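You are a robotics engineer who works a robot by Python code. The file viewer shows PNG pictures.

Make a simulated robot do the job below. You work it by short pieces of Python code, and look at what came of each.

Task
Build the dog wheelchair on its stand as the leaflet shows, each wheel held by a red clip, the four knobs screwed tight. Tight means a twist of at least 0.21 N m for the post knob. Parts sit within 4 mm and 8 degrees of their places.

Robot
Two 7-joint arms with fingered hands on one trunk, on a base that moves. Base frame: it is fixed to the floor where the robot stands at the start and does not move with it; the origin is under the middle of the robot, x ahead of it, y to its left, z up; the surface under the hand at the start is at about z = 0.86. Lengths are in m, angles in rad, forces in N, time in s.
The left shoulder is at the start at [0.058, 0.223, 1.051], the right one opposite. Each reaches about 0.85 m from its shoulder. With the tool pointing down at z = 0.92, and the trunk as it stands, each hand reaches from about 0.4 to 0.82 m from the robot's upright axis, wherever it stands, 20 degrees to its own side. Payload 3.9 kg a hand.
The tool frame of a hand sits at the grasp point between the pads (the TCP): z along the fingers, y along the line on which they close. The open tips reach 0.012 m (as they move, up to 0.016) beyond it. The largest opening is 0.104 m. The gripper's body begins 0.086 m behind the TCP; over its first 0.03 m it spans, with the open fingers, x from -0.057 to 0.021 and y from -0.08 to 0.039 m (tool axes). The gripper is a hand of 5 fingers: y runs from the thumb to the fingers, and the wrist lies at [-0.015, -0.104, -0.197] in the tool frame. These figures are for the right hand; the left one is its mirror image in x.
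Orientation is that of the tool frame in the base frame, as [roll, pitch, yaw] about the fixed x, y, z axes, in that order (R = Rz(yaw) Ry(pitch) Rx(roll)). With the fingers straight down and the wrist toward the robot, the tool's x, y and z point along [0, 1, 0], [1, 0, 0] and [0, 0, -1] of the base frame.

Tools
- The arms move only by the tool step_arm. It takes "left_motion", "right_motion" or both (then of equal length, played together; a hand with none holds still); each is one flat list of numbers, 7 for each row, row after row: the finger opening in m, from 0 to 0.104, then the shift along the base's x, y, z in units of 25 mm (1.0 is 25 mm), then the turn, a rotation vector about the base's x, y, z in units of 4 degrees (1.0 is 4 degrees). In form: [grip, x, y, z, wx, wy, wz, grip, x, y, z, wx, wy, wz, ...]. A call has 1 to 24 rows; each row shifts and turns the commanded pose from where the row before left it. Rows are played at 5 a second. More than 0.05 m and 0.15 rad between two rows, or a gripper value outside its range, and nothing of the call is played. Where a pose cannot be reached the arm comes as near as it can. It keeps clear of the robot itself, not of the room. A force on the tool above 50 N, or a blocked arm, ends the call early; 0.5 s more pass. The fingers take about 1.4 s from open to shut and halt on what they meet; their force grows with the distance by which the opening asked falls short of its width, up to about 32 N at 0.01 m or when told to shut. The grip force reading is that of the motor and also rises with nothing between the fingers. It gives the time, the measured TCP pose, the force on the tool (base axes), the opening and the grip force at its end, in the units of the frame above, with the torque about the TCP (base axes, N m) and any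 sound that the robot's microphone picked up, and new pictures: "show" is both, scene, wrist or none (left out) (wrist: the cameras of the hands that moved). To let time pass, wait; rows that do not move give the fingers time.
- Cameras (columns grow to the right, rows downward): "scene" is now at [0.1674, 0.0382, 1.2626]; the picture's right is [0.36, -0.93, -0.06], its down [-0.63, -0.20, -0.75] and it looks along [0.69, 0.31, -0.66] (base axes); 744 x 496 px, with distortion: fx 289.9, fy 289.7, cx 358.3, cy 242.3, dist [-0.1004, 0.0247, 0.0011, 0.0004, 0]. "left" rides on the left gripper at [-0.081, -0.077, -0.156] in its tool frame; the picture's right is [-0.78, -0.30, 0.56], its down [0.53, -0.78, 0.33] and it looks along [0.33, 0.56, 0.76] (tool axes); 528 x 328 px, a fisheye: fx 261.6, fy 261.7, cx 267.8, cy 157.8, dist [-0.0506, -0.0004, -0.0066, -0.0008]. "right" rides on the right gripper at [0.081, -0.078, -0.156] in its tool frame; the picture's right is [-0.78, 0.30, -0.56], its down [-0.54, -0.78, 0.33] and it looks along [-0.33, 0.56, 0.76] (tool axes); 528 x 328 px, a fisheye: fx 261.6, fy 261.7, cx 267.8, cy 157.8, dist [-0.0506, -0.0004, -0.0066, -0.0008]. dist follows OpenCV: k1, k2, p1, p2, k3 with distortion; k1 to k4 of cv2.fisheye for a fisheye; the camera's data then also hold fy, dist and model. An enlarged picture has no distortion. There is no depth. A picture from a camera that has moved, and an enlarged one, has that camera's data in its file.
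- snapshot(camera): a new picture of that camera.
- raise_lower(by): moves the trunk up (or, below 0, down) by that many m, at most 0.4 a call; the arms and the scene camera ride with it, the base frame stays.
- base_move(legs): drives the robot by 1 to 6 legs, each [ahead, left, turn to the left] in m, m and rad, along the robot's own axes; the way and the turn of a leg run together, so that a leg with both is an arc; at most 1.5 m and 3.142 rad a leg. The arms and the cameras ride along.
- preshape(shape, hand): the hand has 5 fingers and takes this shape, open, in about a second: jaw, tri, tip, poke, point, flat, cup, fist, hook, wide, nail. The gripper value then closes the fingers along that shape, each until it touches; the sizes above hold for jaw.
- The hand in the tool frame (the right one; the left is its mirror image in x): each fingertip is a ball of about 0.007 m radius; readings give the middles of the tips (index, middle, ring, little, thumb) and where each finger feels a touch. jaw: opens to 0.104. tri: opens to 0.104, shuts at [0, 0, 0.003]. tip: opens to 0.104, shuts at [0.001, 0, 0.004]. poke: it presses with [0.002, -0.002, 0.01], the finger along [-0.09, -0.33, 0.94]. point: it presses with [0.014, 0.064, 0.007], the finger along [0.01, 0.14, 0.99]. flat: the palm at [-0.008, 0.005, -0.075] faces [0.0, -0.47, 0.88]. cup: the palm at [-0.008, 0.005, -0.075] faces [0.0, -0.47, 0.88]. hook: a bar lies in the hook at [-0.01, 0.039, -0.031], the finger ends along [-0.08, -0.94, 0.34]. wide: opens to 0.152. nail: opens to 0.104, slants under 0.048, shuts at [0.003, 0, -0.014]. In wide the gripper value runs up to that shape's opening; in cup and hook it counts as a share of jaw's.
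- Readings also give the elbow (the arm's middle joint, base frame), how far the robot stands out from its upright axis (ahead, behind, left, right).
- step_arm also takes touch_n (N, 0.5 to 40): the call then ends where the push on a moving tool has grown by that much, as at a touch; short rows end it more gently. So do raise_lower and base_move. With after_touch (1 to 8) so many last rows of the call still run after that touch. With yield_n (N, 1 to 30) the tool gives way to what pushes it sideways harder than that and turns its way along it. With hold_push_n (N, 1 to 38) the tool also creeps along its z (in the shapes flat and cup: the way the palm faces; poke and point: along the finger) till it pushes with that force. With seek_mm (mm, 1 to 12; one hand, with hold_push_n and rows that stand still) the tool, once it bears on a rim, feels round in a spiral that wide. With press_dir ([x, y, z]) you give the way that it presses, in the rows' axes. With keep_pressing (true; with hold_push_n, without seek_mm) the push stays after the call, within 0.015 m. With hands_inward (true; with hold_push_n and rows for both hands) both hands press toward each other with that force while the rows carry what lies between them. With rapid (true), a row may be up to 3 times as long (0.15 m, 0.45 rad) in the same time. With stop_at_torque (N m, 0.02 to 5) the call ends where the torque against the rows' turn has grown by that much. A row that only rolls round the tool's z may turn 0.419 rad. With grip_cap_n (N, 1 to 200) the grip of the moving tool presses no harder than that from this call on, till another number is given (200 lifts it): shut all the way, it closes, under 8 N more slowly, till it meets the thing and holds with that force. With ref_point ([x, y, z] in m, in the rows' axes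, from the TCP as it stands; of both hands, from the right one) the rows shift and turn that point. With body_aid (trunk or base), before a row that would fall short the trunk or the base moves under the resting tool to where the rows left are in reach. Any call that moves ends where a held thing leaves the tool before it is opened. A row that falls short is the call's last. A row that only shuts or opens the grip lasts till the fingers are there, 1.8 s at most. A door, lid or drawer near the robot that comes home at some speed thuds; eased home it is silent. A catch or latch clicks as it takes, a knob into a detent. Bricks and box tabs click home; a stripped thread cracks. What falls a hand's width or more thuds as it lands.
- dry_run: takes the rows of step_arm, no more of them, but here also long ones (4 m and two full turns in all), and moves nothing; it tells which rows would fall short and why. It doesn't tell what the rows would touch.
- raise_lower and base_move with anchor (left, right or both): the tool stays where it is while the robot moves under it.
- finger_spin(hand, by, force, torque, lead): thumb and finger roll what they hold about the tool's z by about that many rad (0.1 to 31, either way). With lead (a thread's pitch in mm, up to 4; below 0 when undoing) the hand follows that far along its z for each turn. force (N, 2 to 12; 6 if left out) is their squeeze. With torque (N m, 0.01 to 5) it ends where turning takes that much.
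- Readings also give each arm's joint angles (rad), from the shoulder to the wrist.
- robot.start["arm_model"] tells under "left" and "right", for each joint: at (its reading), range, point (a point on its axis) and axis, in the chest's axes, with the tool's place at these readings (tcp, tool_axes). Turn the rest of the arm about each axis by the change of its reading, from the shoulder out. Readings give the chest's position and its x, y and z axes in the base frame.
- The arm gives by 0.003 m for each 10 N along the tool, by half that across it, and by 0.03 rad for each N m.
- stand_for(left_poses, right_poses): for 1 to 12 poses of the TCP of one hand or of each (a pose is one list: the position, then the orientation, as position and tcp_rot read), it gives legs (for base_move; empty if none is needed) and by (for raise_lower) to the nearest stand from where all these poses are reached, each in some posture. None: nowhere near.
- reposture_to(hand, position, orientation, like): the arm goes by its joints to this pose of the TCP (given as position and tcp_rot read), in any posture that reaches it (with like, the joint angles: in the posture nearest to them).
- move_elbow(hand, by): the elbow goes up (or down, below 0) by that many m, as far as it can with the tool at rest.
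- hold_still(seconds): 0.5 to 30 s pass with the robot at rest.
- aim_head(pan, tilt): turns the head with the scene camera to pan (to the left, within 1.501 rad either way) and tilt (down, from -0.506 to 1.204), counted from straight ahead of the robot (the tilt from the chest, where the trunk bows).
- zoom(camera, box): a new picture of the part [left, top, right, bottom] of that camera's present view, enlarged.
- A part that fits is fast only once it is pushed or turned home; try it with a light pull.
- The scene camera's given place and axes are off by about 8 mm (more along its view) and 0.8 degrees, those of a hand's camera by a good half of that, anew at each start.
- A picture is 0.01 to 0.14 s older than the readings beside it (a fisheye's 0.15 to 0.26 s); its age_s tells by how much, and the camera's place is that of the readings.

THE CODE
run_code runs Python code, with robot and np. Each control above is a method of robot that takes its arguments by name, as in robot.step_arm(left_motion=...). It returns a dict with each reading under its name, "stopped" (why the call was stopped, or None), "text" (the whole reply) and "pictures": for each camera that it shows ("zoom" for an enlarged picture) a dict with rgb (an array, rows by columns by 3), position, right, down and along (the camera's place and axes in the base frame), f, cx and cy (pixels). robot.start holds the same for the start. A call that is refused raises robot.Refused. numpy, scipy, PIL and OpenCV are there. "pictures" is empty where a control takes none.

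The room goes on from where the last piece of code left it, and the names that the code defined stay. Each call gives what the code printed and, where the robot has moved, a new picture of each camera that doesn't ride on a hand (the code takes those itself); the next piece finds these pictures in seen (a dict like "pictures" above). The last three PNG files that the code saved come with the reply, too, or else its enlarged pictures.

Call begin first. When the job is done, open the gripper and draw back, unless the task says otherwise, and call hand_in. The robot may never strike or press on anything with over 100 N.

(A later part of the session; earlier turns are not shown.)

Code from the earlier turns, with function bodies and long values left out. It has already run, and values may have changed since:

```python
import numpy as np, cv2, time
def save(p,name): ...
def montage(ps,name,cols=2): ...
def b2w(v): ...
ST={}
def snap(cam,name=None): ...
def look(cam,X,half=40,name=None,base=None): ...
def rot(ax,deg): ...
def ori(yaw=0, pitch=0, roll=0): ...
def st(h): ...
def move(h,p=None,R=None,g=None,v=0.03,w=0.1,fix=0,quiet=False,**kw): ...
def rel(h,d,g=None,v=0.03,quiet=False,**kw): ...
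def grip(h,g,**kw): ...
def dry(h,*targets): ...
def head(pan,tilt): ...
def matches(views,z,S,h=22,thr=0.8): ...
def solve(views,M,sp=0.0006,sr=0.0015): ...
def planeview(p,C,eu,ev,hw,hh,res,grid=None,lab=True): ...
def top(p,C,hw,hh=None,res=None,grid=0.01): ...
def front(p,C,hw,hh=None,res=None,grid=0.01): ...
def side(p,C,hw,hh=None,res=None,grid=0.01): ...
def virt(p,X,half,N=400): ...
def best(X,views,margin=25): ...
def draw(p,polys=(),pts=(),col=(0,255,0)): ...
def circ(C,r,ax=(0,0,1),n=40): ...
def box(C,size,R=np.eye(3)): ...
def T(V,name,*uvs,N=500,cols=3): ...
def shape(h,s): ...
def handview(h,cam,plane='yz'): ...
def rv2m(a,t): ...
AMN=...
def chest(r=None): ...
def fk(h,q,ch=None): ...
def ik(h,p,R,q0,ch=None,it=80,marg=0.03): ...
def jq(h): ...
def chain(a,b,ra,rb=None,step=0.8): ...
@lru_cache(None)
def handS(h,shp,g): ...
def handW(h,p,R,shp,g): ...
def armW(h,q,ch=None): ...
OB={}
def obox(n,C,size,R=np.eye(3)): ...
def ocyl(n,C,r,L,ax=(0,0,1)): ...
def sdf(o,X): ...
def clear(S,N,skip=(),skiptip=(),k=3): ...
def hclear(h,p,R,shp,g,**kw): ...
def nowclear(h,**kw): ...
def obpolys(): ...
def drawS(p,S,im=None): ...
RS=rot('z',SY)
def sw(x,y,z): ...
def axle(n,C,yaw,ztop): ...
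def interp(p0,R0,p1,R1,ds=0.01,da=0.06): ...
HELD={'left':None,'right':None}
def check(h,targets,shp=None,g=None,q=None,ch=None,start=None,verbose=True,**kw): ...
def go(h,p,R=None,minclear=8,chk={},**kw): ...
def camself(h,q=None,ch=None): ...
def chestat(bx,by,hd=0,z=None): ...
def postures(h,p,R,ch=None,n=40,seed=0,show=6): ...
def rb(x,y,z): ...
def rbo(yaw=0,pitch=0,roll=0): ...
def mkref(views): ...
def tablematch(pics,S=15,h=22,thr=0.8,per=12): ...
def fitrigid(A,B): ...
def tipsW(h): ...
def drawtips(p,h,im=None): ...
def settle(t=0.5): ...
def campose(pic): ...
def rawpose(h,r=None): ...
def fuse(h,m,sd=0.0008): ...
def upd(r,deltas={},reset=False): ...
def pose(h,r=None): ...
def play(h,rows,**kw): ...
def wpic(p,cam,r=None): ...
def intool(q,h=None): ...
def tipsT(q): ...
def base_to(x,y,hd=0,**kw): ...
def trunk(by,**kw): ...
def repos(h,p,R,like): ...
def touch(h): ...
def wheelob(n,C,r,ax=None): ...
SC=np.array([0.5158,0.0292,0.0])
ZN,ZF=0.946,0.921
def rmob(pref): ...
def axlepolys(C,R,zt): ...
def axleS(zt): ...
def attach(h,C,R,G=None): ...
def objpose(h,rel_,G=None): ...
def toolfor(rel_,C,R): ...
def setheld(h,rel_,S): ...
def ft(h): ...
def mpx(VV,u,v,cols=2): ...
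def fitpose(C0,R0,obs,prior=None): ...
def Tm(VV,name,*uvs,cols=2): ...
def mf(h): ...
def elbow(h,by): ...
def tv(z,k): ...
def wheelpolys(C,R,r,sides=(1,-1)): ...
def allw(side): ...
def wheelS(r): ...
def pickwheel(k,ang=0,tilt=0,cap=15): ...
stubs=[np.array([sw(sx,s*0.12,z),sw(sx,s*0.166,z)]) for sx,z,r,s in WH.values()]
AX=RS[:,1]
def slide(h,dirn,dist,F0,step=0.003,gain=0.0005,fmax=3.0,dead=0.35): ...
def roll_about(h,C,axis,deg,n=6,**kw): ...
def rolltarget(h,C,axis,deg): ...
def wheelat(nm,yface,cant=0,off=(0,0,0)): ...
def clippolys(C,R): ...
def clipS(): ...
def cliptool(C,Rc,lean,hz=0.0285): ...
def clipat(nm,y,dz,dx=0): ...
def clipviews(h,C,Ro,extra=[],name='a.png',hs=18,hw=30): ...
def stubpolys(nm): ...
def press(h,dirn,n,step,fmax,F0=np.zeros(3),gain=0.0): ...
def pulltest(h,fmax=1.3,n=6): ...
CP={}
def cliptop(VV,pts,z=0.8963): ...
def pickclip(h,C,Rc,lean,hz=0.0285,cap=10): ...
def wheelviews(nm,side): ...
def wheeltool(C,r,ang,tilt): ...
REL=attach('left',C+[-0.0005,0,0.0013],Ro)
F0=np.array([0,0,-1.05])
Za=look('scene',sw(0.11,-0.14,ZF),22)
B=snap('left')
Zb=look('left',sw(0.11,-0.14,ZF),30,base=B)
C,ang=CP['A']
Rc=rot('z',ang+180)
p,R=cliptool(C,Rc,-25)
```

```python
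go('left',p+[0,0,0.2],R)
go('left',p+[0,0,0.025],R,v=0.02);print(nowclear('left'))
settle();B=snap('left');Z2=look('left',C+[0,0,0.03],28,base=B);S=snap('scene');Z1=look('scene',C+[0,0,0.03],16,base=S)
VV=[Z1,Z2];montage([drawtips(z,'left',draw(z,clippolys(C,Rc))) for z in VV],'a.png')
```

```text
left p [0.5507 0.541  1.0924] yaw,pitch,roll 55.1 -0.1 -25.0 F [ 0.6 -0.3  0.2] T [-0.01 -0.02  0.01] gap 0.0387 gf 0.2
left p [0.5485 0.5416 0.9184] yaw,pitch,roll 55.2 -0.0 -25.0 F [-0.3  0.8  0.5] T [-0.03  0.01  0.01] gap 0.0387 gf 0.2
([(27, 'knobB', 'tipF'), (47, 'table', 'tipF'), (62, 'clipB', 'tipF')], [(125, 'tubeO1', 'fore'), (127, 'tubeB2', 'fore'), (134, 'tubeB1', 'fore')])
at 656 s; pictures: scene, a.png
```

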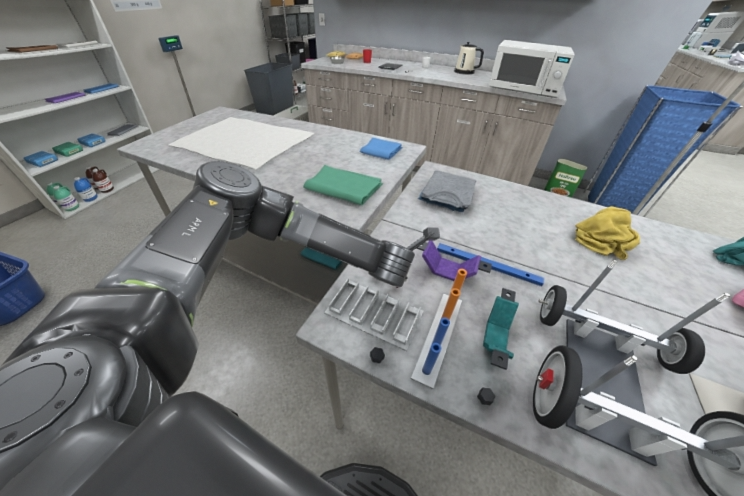

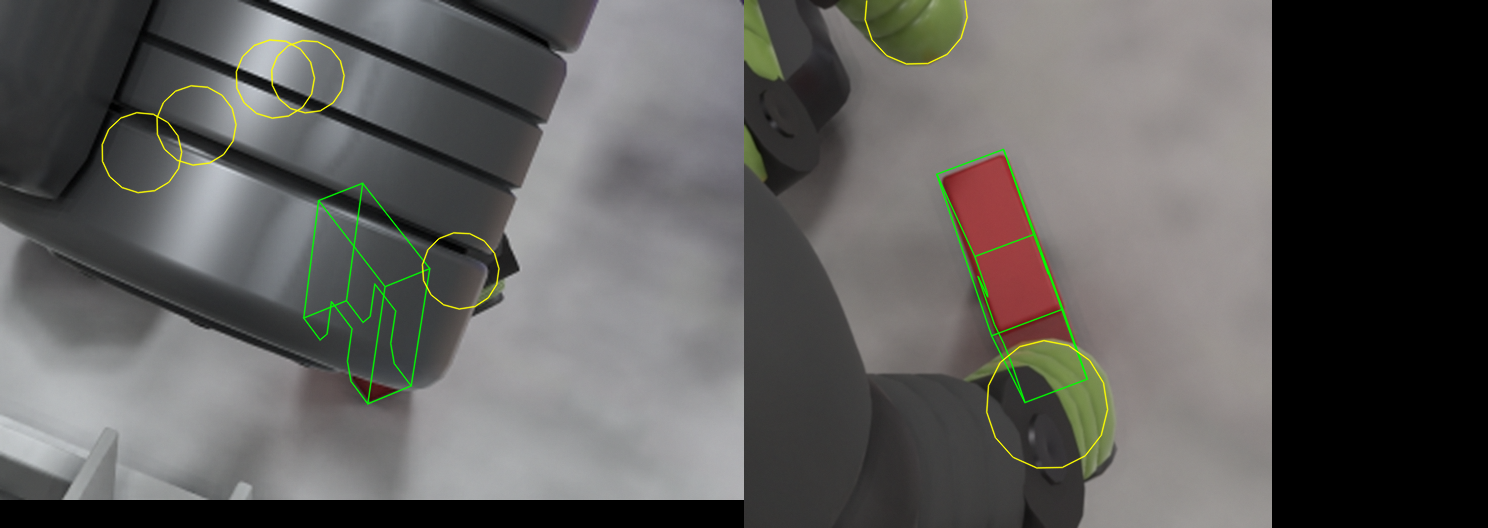

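```python
REL=pickclip('left',C,Rc,-25)
go('left',(0.53,0.5,1.13),ori(20,0,-25))
go('left',(0.55,0.48,1.17),ori(2,0,-25))
base_to(0.04,0.16,0);st('left');st('right')
go('left',*toolfor(REL,clipat('FL',0.19,0.1),RS))
go('left',*toolfor(REL,clipat('FL',0.158,0.03),RS),v=0.015,minclear=3);print(nowclear('left'))
S=head(0.1,0.8)
VV=clipviews('left',*objpose('left',REL),stubpolys('FL'),hs=16)
```

```text
left p [0.5483 0.5418 0.8918] yaw,pitch,roll 55.2 -0.1 -25.0 F [-0.6 -0.7 -0.1] T [ 0.03  0.   -0.03] gap 0.0387 gf 0.1
left p [0.5483 0.5418 0.8918] yaw,pitch,roll 55.2 -0.1 -25.0 F [ 0.  -0.3 -0.5] T [-0.03 -0.    0.  ] gap 0.0176 gf 9.2
t 660.2 I [-0.9 14.8  4.4] M [  9.1  -2.9 -56.3] T [  0.4 -19.2   2.7] gf 9.2 F [ 0.  -0.3 -0.5]
left touch ['left_touch: [[-0.0009, 0.0094, 0.004], -, -, -, [-0.0003, -0.0145, 0.0037]]'] tips [[-0.0009, 0.0148, 0.0044], [0.0091, -0.0029, -0.0563], [0.0004, -0.0192, 0.0027]]
left p [0.5478 0.5418 0.9215] yaw,pitch,roll 55.2 -0.1 -25.0 F [-0.7 -0.4 -0.3] T [ 0.01  0.02 -0.02] gap 0.0177 gf 10.2
t 661.4 I [-0.9 14.8  4.4] M [  8.8  -1.8 -58.2] T [  0.4 -19.2   2.7] gf 10.2 F [-0.7 -0.4 -0.3]
left p [0.5297 0.5001 1.1299] yaw,pitch,roll 20.0 0.3 -24.8 F [0.1 0.2 0.9] T [-0.01 -0.02  0.01] gap 0.0165 gf 9.8
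left p [0.5496 0.4799 1.1703] yaw,pitch,roll 1.8 -0.0 -25.3 F [-1.2 -0.8 -0.1] T [ 0.01  0.03 -0.02] gap 0.0165 gf 10.6
base [0.0475 0.1624] 0.3 None
left p [0.5946 0.2994 1.1708] yaw,pitch,roll 2.4 0.1 -25.2 F [ 0.2 -1.6 -0.4] T [ 0.04 -0.01  0.04] gap 0.0165 gf 9.5
right p [ 0.3745 -0.1757  1.3219] yaw,pitch,roll 10.7 0.1 0.2 F [-0.   0.2 -0.1] T [-0.07  0.02 -0.01] gap 0.04 gf 0.0
left p [0.6226 0.2223 1.0408] yaw,pitch,roll 1.4 -0.4 -24.9 F [ 0.4 -0.7 -0.6] T [ 0.03 -0.02  0.  ] gap 0.0165 gf 9.7
left p [0.6224 0.1916 0.9713] yaw,pitch,roll 1.3 0.3 -25.1 F [-0.1 -0.5  0.3] T [ 0.    0.   -0.05] gap 0.0165 gf 10.1
([(7, 'wFL', 'tipT'), (37, 'A2stubL', 'tipF'), (46, 'A2bar', 'tipF')], [(133, 'tubeO1', 'fore'), (138, 'tubeO2', 'fore'), (149, 'wNL', 'fore')])
at 673 s; pictures: scene, a.png
```

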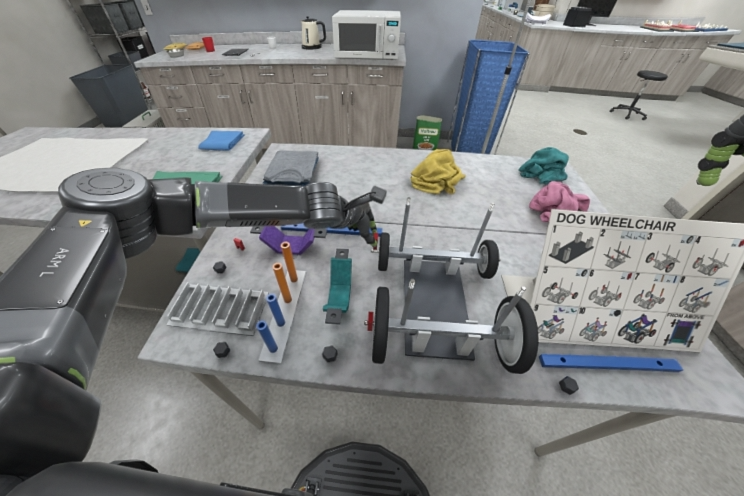

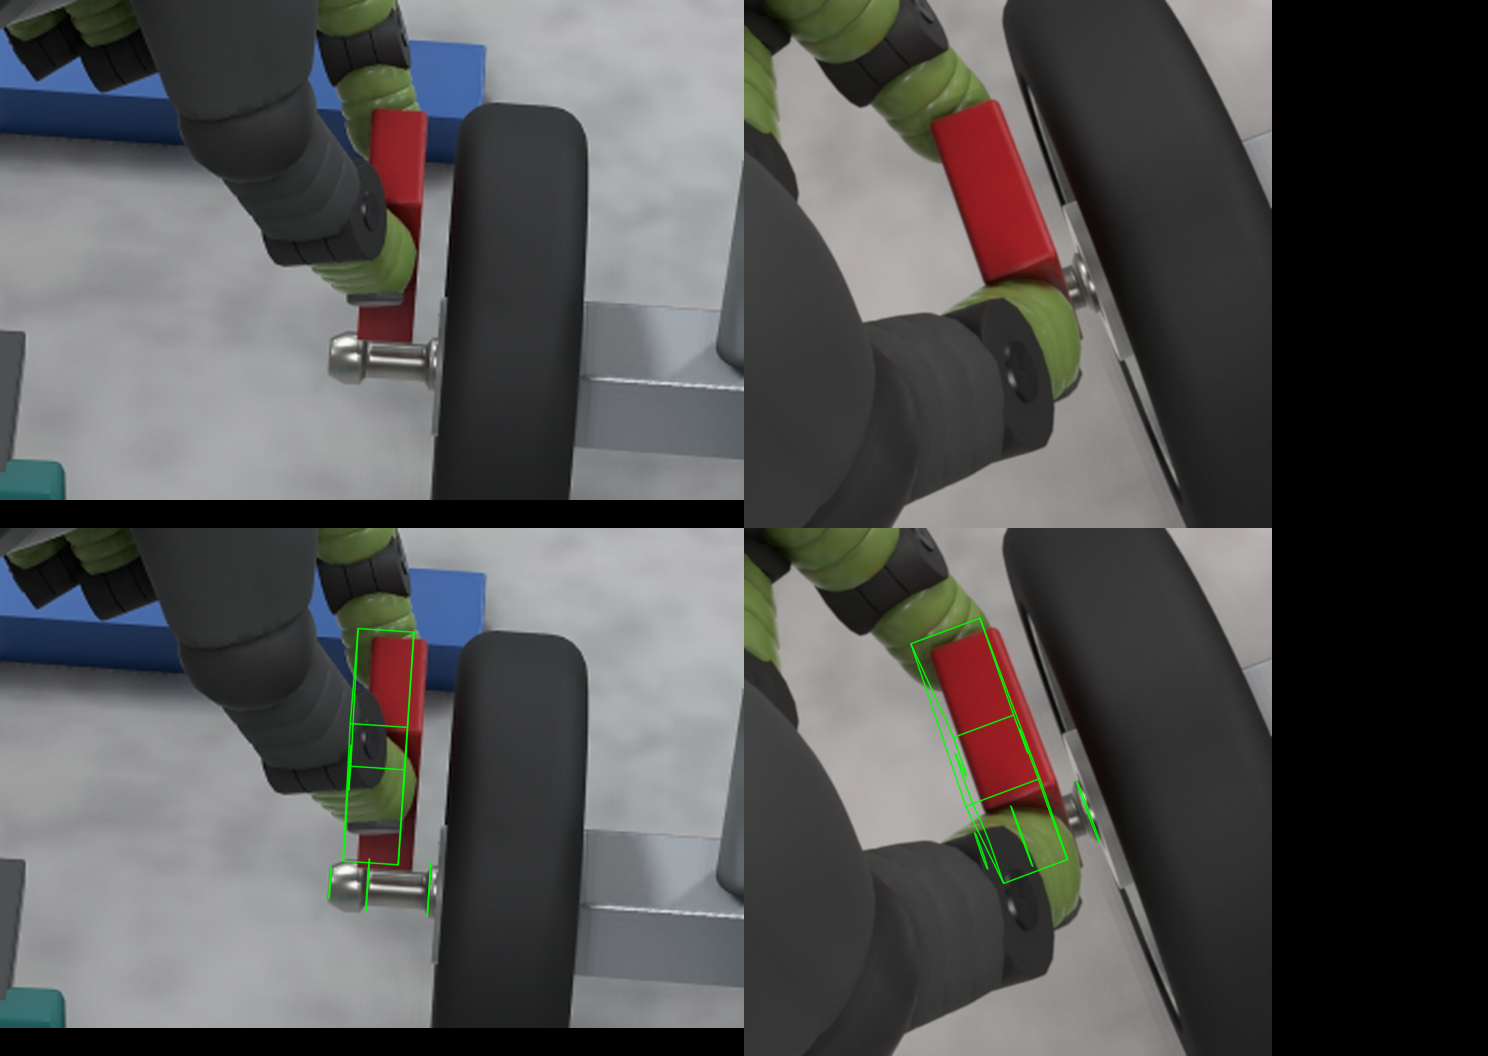

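```python
C,Ro=objpose('left',REL);REL=attach('left',C+Ro@np.array([-0.001,-0.0024,-0.0003]),Ro)
move('left',*toolfor(REL,clipat('FL',0.156,0.0185),RS),v=0.005,quiet=True)
move('left',*toolfor(REL,clipat('FL',0.1536,0.0185),RS),v=0.002)
VV=clipviews('left',*objpose('left',REL),stubpolys('FL'),hs=16)
```

```text
left p [0.6235 0.1896 0.9604] yaw,pitch,roll 1.2 0.2 -24.9 F [ 0.3  0.7 -0.5] T [ 0.01 -0.01  0.01] gap 0.0165 gf 10.1
at 675 s; pictures: scene, a.png
```

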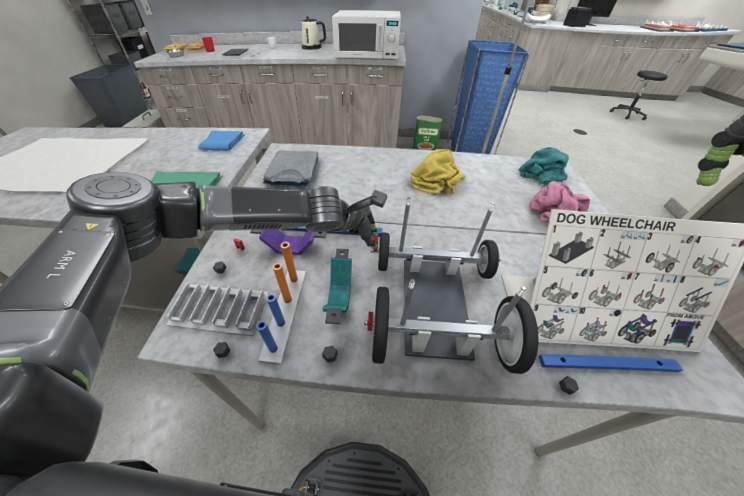

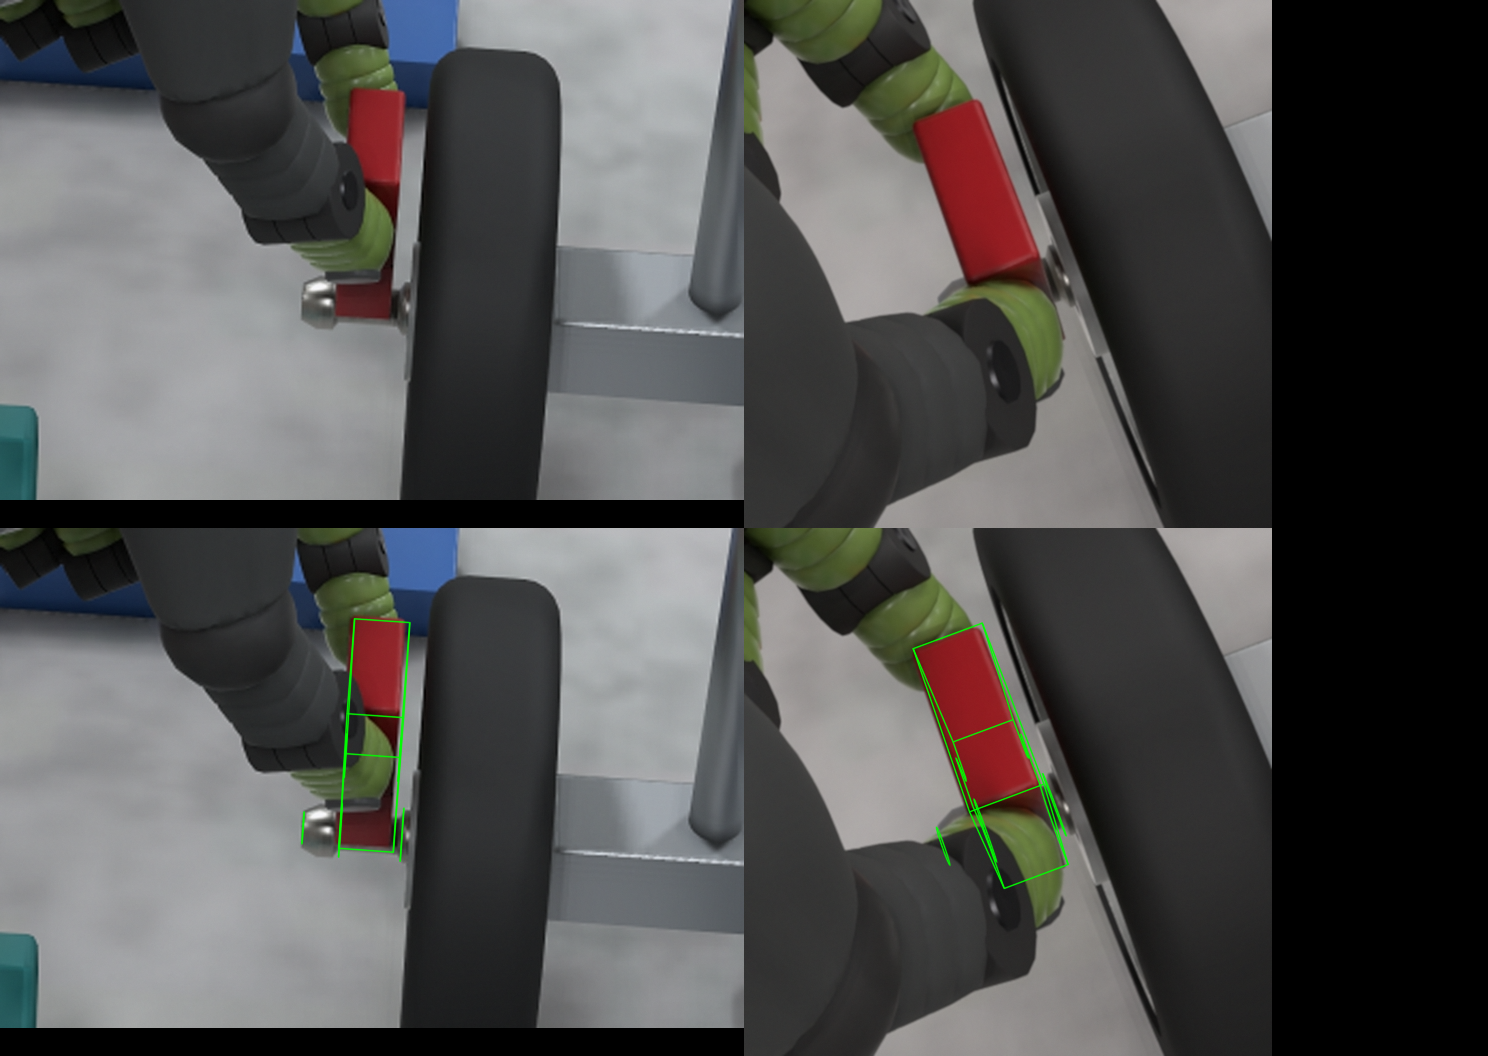

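```python
rel('left',-AX*0.0006+[-0.0006,0,0],quiet=True);settle(0.8)
press('left',(0,0,-1),12,0.002,3.5,gain=0.0003)
VV=clipviews('left',*objpose('left',REL),stubpolys('FL'),hs=16);ft('left')
```

```text
2.0 mm F [-0.   0.1 -0.4] z 0.9590
  4.0 mm F [-0.3  0.1 -0.3] z 0.9556
  6.0 mm F [-0.4 -0.2 -0.1] z 0.9546
  8.0 mm F [ 0.  -0.2 -0.1] z 0.9531
  10.0 mm F [ 0.   0.2 -0.2] z 0.9511
  12.0 mm F [0.8 0.2 0.5] z 0.9476
  14.0 mm F [0.6 0.1 0.2] z 0.9455
  16.0 mm F [1.  0.4 0.1] z 0.9442
  18.0 mm F [-0.3 -0.2 -0.3] z 0.9424
  20.0 mm F [ 0.2 -0.3  0.1] z 0.9404
  22.0 mm F [0.  1.1 2.4] z 0.9392
  > heard: snap
  24.0 mm F [0.2 1.8 2.9] z 0.9371
t 687.6 I [ 0.5 14.7  4.3] M [  8.3  -2.5 -59.2] T [  0.7 -18.8   3.4] gf 9.7 F [-0.3  2.6  3.3]
at 688 s; pictures: scene, a.png
```

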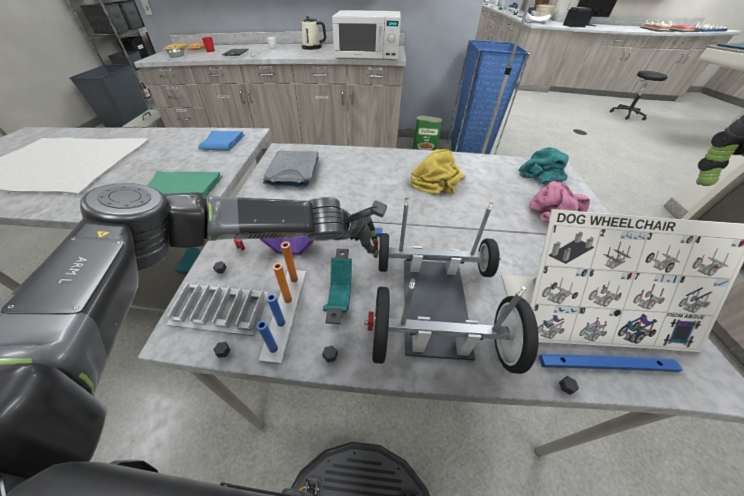

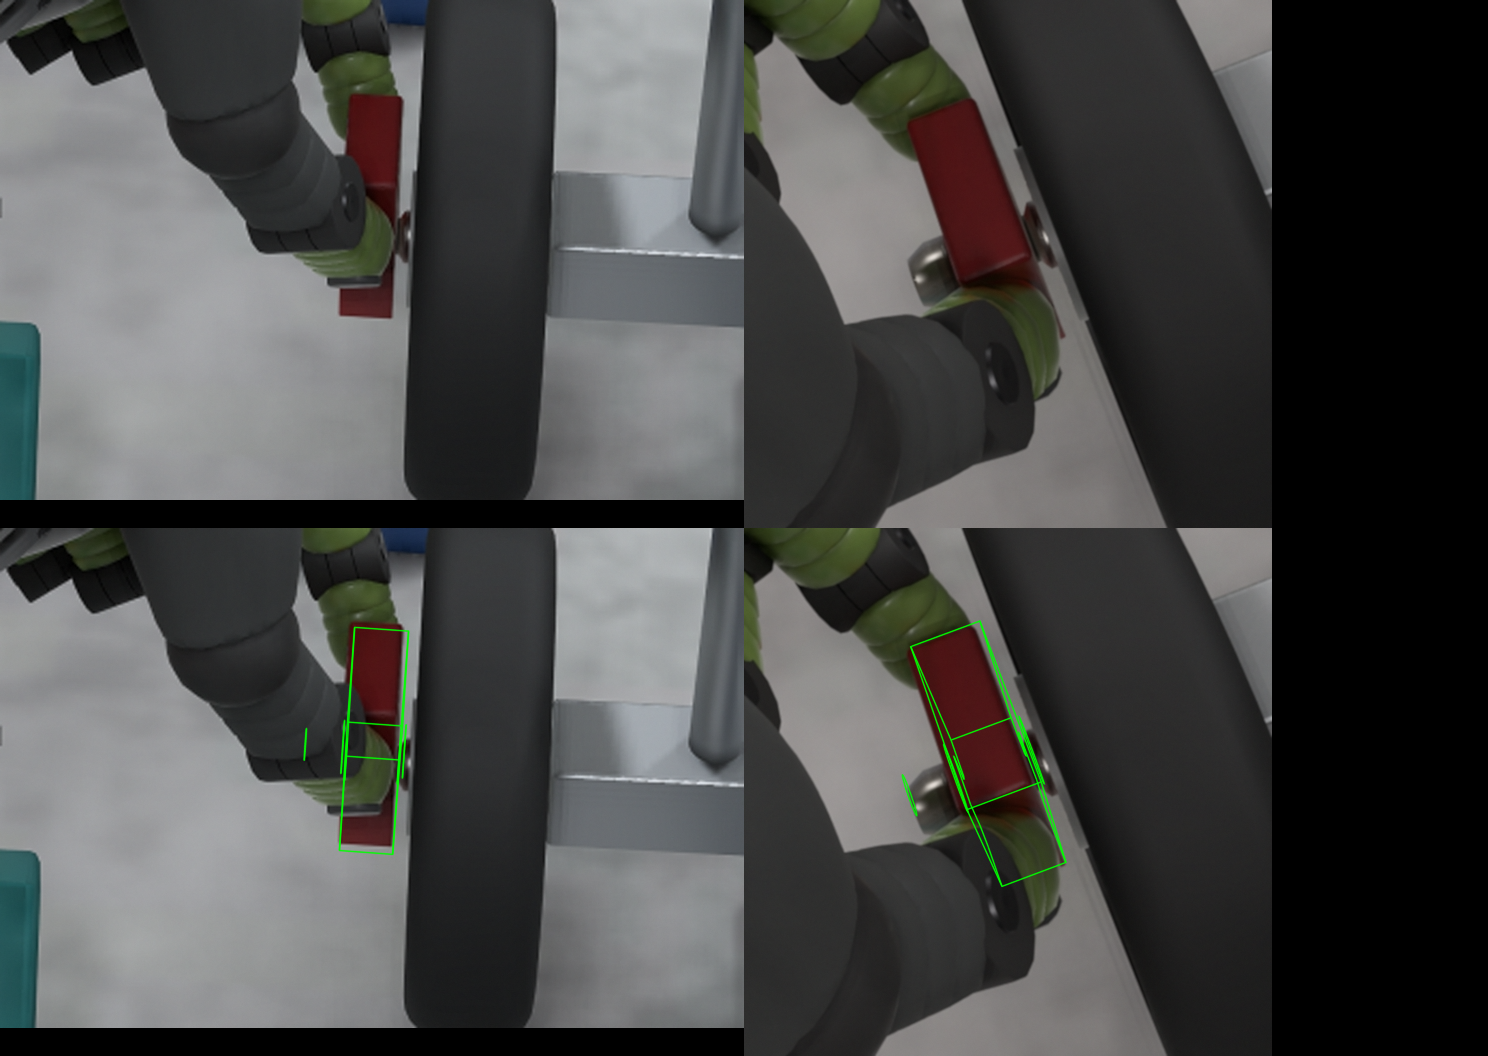

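```python
print('holds',pulltest('left',fmax=1.0))
grip('left',0.04);HELD['left']=None
obox('clipFL',sw(0.11,0.1532,ZF+0.0072),(0.024,0.01,0.0355),RS)
rel('left',AX*0.015+[0,0,0.03],v=0.01)
go('left',(0.58,0.28,1.14),ori(-10,0,-10))
settle();C=clipat('FL',0.1532,0);Z1=look('scene',C+[0,0,0.015],16);save(draw(Z1,clippolys(C,RS)),'a.png')
go('left',rb(0.33,0.37,1.3),rbo(-20))
base_to(0.0,0.6,22);st('right');print(jq('right'))
C,ang=CP['B'];Rc=rot('z',ang+180);p,R=cliptool(C,Rc,-22);del OB['clipB']
check('right',[(p+[0,0,0.2],R),(p,R)]);print(dry('right',(p+[0,0,0.2],R),(p,R)).split('\n')[0])
```

```text
pull 1 [0.2 1.  2.9]
  pull 2 [-0.3  0.6  2.9]
  pull 3 [0.3 0.4 1.2]
  pull 4 [0.3 1.5 1.8]
  pull 5 [-0.1  0.9 -1. ]
holds True
left p [0.6235 0.1884 0.9405] yaw,pitch,roll 1.2 0.2 -25.0 F [ 0.1  0.6 -0.5] T [-0.02  0.01  0.  ] gap 0.0408 gf 0.0
left p [0.6231 0.2035 0.9704] yaw,pitch,roll 1.2 0.2 -25.0 F [-0.   0.3  0.3] T [-0.02 -0.04  0.  ] gap 0.0408 gf 0.1
left p [0.5797 0.2801 1.1399] yaw,pitch,roll -10.2 -0.2 -9.9 F [ 0.6 -0.9  0. ] T [ 0.01 -0.01  0.02] gap 0.0408 gf 0.0
left p [0.3759 0.5357 1.2989] yaw,pitch,roll -19.8 0.3 -0.3 F [0.3 1.3 0.9] T [-0.01 -0.02 -0.01] gap 0.0408 gf 0.1
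base [-0.0012  0.6113] 22.3 None
right p [0.4246 0.4182 1.3225] yaw,pitch,roll 32.4 0.2 0.2 F [ 1.1 -0.3  0.1] T [-0.04  0.01 -0.01] gap 0.04 gf 0.1
[ 1.524  1.22  -0.487  2.028  1.646 -1.976  0.578]
 to [0.639 0.579 1.092] ik True hand (159, 'purpletabs', 'tipT') arm (101, 'A1postL', 'upper')  cam 43 q [ 1.11  0.82 -0.83  1.57  1.14 -1.22 -0.46]
 to [0.639 0.579 0.892] ik True hand (18, 'purpletabs', 'tipT') arm (48, 'tubeO1', 'fore')  cam 43 q [ 0.8   0.75 -0.91  1.4   1.   -0.81 -0.55]
every row is in reach
at 707 s; pictures: scene, a.png
```

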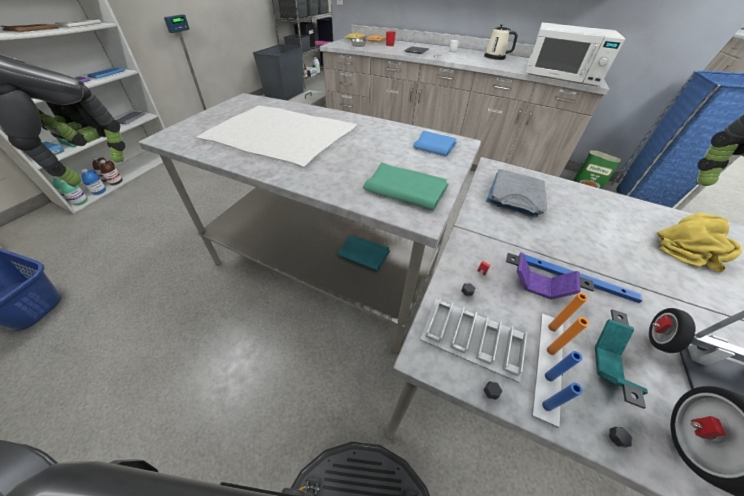

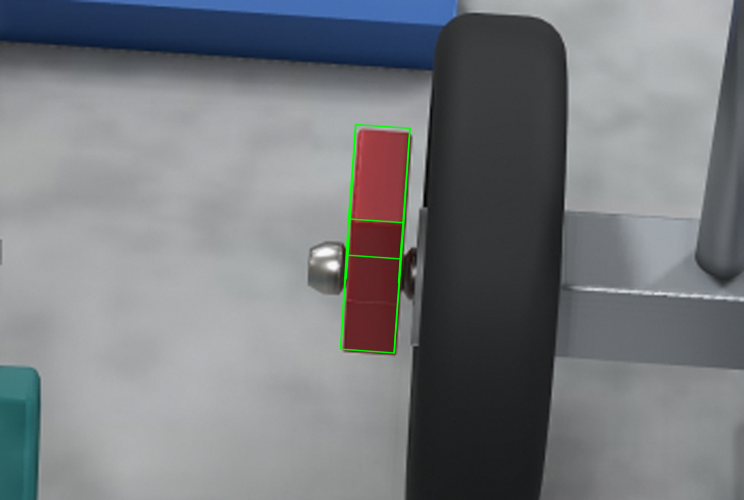

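```python
go('right',p+[0,0,0.2],R)
elbow('right',0.1)
go('right',p+[0,0,0.025],R,v=0.02);print(nowclear('right'),jq('right'))
settle();B=snap('right');Z2=look('right',C+[0,0,0.02],28,base=B);S=snap('scene');Z1=look('scene',C+[0,0,0.03],16,base=S)
VV=[Z1,Z2];montage([drawtips(z,'right',draw(z,clippolys(C,Rc))) for z in VV],'a.png')
```

```text
right p [0.6388 0.5774 1.0916] yaw,pitch,roll 73.9 -0.1 -22.2 F [ 0.1  0.4 -0.6] T [-0.01 -0.02 -0.01] gap 0.04 gf 0.0
elbow [0.3784 0.2482 1.2716] [ 1.58   0.949 -1.552  1.578  1.41  -0.874 -0.347] None
right p [0.6405 0.5779 0.9168] yaw,pitch,roll 73.9 -0.2 -22.1 F [ 0.8 -0.3 -0.9] T [-0.   -0.01  0.01] gap 0.04 gf 0.0
([(17, 'purpletabs', 'tipT'), (34, 'purple', 'thumb'), (45, 'table', 'tipF')], [(97, 'tubeO2', 'fore'), (99, 'tubeO1', 'fore'), (126, 'A1postL', 'upper')]) [ 1.251  0.866 -1.613  1.424  1.204 -0.538 -0.312]
at 715 s; pictures: scene, a.png
```

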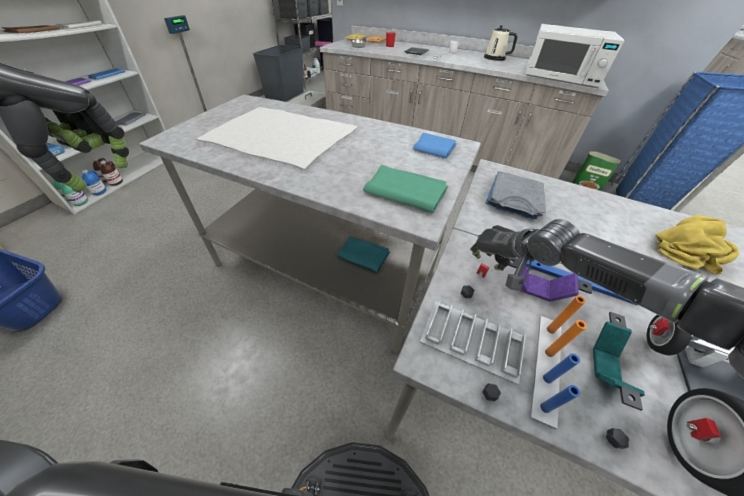

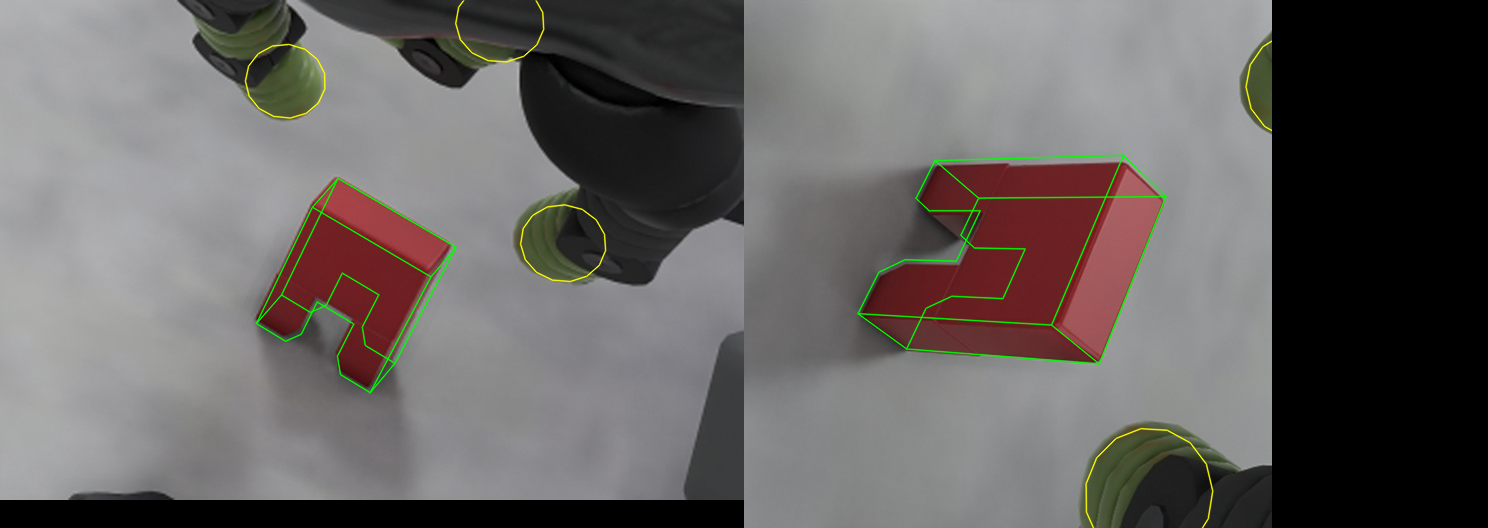

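```python
import inspect
print(C,Rc)
st('right')
REL=pickclip('right',C,Rc,-22)
Co,Ro=objpose('right',REL)
VV=clipviews('right',Co,Ro)
```

```text
[0.6404 0.5784 0.8608] [[ 0.2773 -0.9608  0.    ]
 [ 0.9608  0.2773  0.    ]
 [ 0.      0.      1.    ]]
right p [0.6411 0.5782 0.9167] yaw,pitch,roll 73.9 -0.1 -22.1 F [ 0.7 -0.7  0.1] T [ 0.01 -0.02 -0.01] gap 0.04 gf 0.1
right p [0.6393 0.5786 0.892 ] yaw,pitch,roll 74.4 -0.3 -22.2 F [0.4 0.7 0.2] T [ 0.02 -0.04  0.  ] gap 0.04 gf 0.0
right p [0.6393 0.5786 0.892 ] yaw,pitch,roll 74.4 -0.3 -22.2 F [ 0.1  0.5 -0.6] T [0.   0.01 0.  ] gap 0.0211 gf 10.1
t 718.6 I [ 0.5 15.9  5.2] M [ -7.9  -2.4 -57.5] T [  0.1 -18.    1.9] gf 10.1 F [ 0.1  0.5 -0.6]
right touch ['right_touch: [[0.0001, 0.0112, 0.0043], -, -, -, [0.0, -0.0123, 0.0027]]'] tips [[0.0005, 0.0159, 0.0052], [-0.0079, -0.0024, -0.0575], [0.0001, -0.018, 0.0019]]
right p [0.6394 0.579  0.922 ] yaw,pitch,roll 74.4 -0.3 -22.2 F [-0.4 -0.5 -0.7] T [-0.   -0.01 -0.02] gap 0.02 gf 9.8
t 719.9 I [ 0.5 15.9  5.2] M [ -7.5  -1.5 -58.5] T [  0.  -17.7   3.2] gf 9.8 F [-0.4 -0.5 -0.7]
at 720 s; pictures: scene, a.png
```

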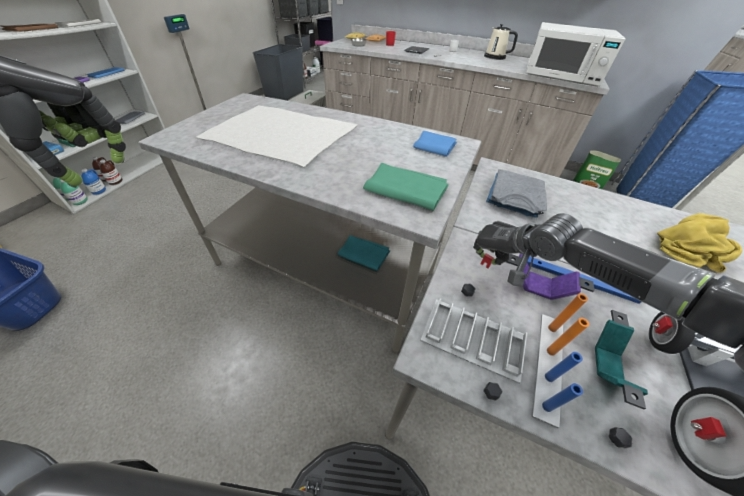

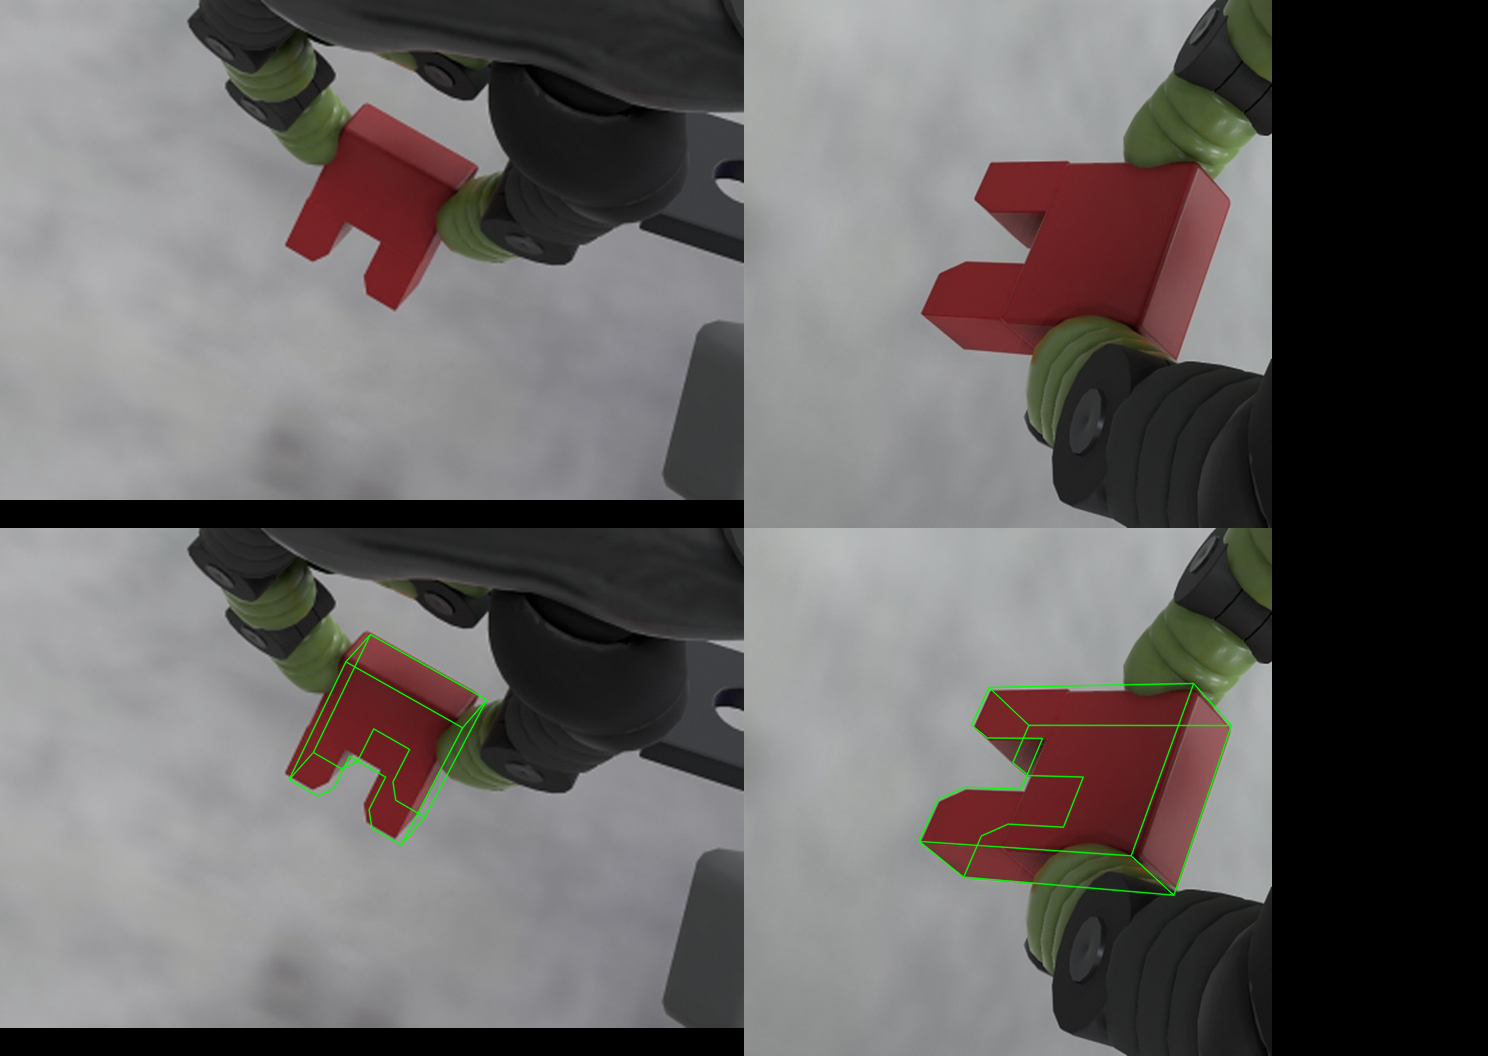

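```python
p,R=pose('right')
go('right',[p[0]-0.03,p[1]-0.02,1.05],R,chk=dict(skip=()),minclear=5)
go('right',[0.5,0.52,1.25],R)
print(jq('right'),b2w(ST['right_elbow']),camself('right'),chest()[0],ST['trunk travel left (down, up)'])
pT,RT=toolfor(REL,clipat('FR',0.1532,0.0),RS@rot('z',180))
print(pT,hclear('right',pT,RT,'tip',0.02))
for b in [(0.13,-0.2,30),(0.12,-0.12,25),(0.13,-0.25,35),(0.13,-0.15,40)]:
    print(b);postures('right',pT,RT,chestat(*b),show=3)
```

```text
right p [0.6091 0.5596 1.0503] yaw,pitch,roll 74.4 -0.1 -22.2 F [ 0.1 -0.5  0. ] T [ 0.02 -0.01  0.03] gap 0.02 gf 10.3
right p [0.4999 0.5201 1.2502] yaw,pitch,roll 74.4 -0.1 -22.3 F [ 0.3 -0.4  0.7] T [ 0.01 -0.03  0.  ] gap 0.0204 gf 9.9
[ 1.787  1.203 -1.25   2.028  1.58  -1.326 -0.164] [0.3252 0.1778 1.3106] 48 [-0.0334  0.5979  1.2737] [-0.38, 0.011]
[ 0.6293 -0.1227  0.9417] [(2, 'wFR', 'tipT'), (12, 'A2stubR', 'tipF'), (27, 'A2bar', 'tipT')]
(0.13, -0.2, 30)
   (57, 'leaf', 'fore') 48 [ 0.49 -0.18  1.31] [ 1.73 -0.24  2.49  1.14 -1.96 -1.6   2.82]
   (57, 'leaf', 'fore') 48 [ 0.49 -0.18  1.31] [ 1.73 -0.24  2.49  1.14 -1.96 -1.6   2.82]
   (57, 'leaf', 'fore') 48 [ 0.49 -0.18  1.31] [ 1.73 -0.24  2.49  1.14  1.18  1.6  -0.32]
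(0.12, -0.12, 25)
   (58, 'leaf', 'fore') 48 [ 0.49 -0.15  1.31] [ 1.73 -0.18  2.49  1.13 -2.06 -1.62  2.72]
   (58, 'leaf', 'fore') 48 [ 0.49 -0.15  1.31] [ 1.73 -0.18  2.49  1.13 -2.06 -1.62  2.72]
   (58, 'leaf', 'fore') 48 [ 0.49 -0.15  1.31] [ 1.73 -0.18  2.49  1.13  1.08  1.62 -0.42]
(0.13, -0.25, 35)
   (57, 'leaf', 'elbow') 36 [ 0.59 -0.42  1.25] [ 1.49  0.63 -1.94  1.13 -0.68  1.3   0.67]
   (56, 'leaf', 'fore') 48 [ 0.49 -0.2   1.31] [ 1.73 -0.22  2.49  1.13 -1.91 -1.58  2.89]
   (56, 'leaf', 'fore') 48 [ 0.49 -0.2   1.31] [ 1.73 -0.22  2.49  1.13 -1.91 -1.58  2.89]
(0.13, -0.15, 40)
   (73, 'leaf', 'fore') 48 [ 0.53 -0.12  1.34] [ 1.83 -0.02  2.49  1.45  1.09  1.49 -0.55]
   (73, 'leaf', 'fore') 48 [ 0.53 -0.12  1.34] [ 1.83 -0.02  2.49  1.45 -2.06 -1.49  2.59]
   (73, 'leaf', 'fore') 48 [ 0.53 -0.12  1.34] [ 1.83 -0.02  2.49  1.45  1.09  1.49 -0.55]
at 724 s; pictures: scene
```

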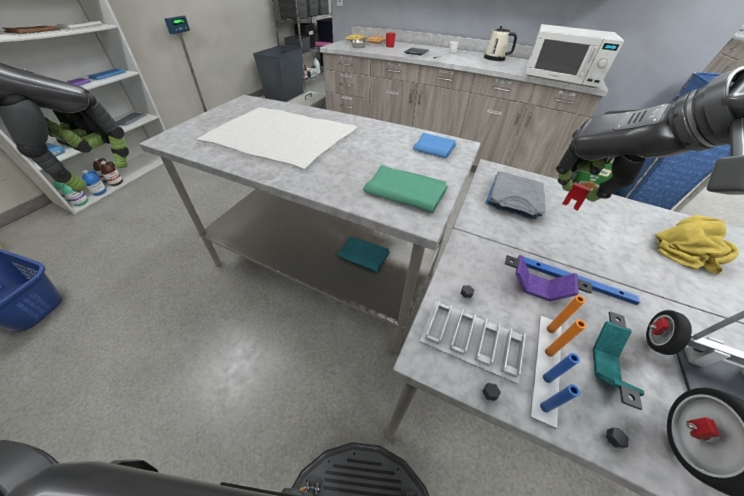

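```python
base_to(0.10,-0.2,30)
base_to(0.13,-0.2,30)
st('right');st('left');print(jq('right'),b2w(ST['right_elbow']))
p,R=pose('right')
pH,RH=toolfor(REL,clipat('FR',0.158,0.03),RS@rot('z',180))
Rm=rot('z',45)@R
check('right',[(np.array([0.63,-0.2,1.25]),Rm),(np.array([0.63,-0.125,1.2]),RH),(pH,RH)])
print(dry('right',(np.array([0.63,-0.2,1.25]),Rm),(np.array([0.63,-0.125,1.2]),RH),(pH,RH)))
S=head(-0.35,0.7)
```

```text
base [ 0.0796 -0.1954] 28.8 None
base [ 0.1319 -0.2004] 30.3 None
right p [ 0.6455 -0.2147  1.2514] yaw,pitch,roll 82.5 -0.1 -22.1 F [ 0.2 -0.1  0.8] T [-0.01  0.01 -0.01] gap 0.0208 gf 10.0
left p [0.2338 0.292  1.299 ] yaw,pitch,roll 10.0 0.4 -0.3 F [-0.2  0.3 -0.1] T [-0.01 -0.03 -0.01] gap 0.0408 gf 0.0
[ 1.789  1.201 -1.25   2.025  1.581 -1.328 -0.166] [ 0.5173 -0.5784  1.3088]
 to [ 0.63 -0.2   1.25] ik True hand (120, 'leaf', 'tipF') arm (131, 'leaf', 'upper') ('held', (102, 'leaf', 'held')) cam 7 q [ 1.68  1.13 -1.17  1.75  2.09 -1.41 -1.1 ]
 to [ 0.63  -0.125  1.2  ] ik True hand (78, 'leaf', 'tipF') arm (106, 'leaf', 'upper') ('held', (66, 'leaf', 'held')) cam -29 q [ 1.59  0.68 -1.2   1.22  2.23 -1.89 -1.98]
 to [ 0.629 -0.128  0.972] ik True hand (-1, 'leaf', 'finger') arm (9, 'leaf', 'elbow') ('held', (9, 'wFR', 'held')) cam -15 q [ 1.21  0.71 -1.31  1.24  2.04 -1.59 -2.29]
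every row is in reach
right fingertips at the last pose, as now bent (base frame): [[0.625, 0.042, 0.967], [0.647, 0.032, 1.028], [0.646, 0.045, 1.041], [0.644, 0.055, 1.05], [0.658, 0.052, 0.969]]
at 732 s; pictures: scene
```

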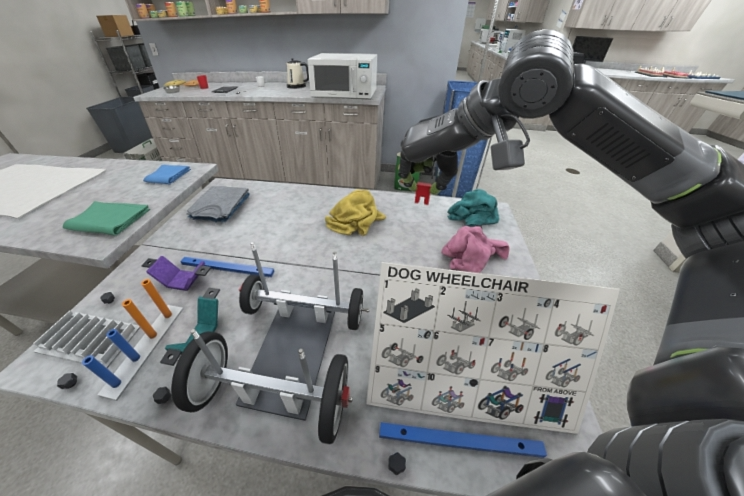

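```python
q=jq('right')
print('q7:',np.arange(0,-3.1,-0.3))
for q6 in (-1.0,-1.2,-1.3,-1.4,-1.5,-1.6,-1.8):
    print(q6,[camself('right',np.r_[q[:5],q6,q7]) for q7 in np.arange(0,-3.1,-0.3)])
print(AMN['right']['rg'])
qg=np.array([1.45,0.66,-1.83,1.19,2.36,-1.37,-2.45])
for P in [pH,pH+[0.035,0,0.06],pH+[0.04,0,0.12],pH+[0.04,0,0.2]]:
    q1,ok=ik('right',P,RH,qg);print(P,ok,q1.round(2),camself('right',q1),clear(*armW('right',q1),k=1),hclear('right',P,RH,'tip',0.02),fk('right',q1)[2][3])
```

```text
q7: [ 0.  -0.3 -0.6 -0.9 -1.2 -1.5 -1.8 -2.1 -2.4 -2.7 -3. ]
-1.0 [48, 48, 44, 37, 30, 26, 28, 34, 42, 48, 48]
-1.2 [48, 47, 40, 28, 18, 12, 15, 25, 37, 45, 48]
-1.3 [48, 46, 38, 24, 11, 3, 7, 21, 33, 44, 48]
-1.4 [48, 45, 35, 20, 3, -6, -1, 15, 30, 42, 48]
-1.5 [48, 44, 32, 15, -4, -14, -9, 9, 27, 41, 48]
-1.6 [48, 42, 29, 10, -11, -23, -16, 4, 24, 40, 48]
-1.8 [48, 41, 25, 3, -21, -42, -28, -4, 20, 37, 46]
[[-1.1519  2.9671]
 [-0.4014  2.5656]
 [-2.5656  2.5656]
 [ 0.0349  2.5133]
 [-2.8623  2.8623]
 [-2.0071  2.0071]
 [-3.002   3.002 ]]
[ 0.6294 -0.1275  0.9717] True [ 1.5   0.71 -1.83  1.25  2.36 -1.39 -2.42] 31 [(64, 'leaf', 'elbow')] [(6, 'wFR', 'tipT'), (32, 'leaf', 'palm'), (37, 'A2postR', 'curl')] [ 0.5785 -0.4292  1.25  ]
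[ 0.6644 -0.1275  1.0317] True [ 1.59  0.67 -1.8   1.11  2.4  -1.55 -2.43] 27 [(97, 'leaf', 'elbow')] [(37, 'A2postR', 'curl'), (37, 'leaf', 'palm'), (53, 'wFR', 'tipF')] [ 0.5808 -0.4165  1.2743]
[ 0.6694 -0.1275  1.0917] True [ 1.69  0.67 -1.78  1.1   2.43 -1.64 -2.37] 22 [(123, 'leaf', 'upper')] [(34, 'leaf', 'finger'), (60, 'A2postR', 'tipF'), (112, 'wFR', 'tipF')] [ 0.5797 -0.4165  1.3008]
[ 0.6694 -0.1275  1.1717] True [ 1.81  0.65 -1.75  1.05  2.48 -1.77 -2.28] 12 [(158, 'leaf', 'upper')] [(72, 'leaf', 'tipF'), (93, 'A2postR', 'tipF'), (186, 'leafgusset', 'tipF')] [ 0.5753 -0.4124  1.3358]
at 732 s; pictures: none, as the robot has not moved
```

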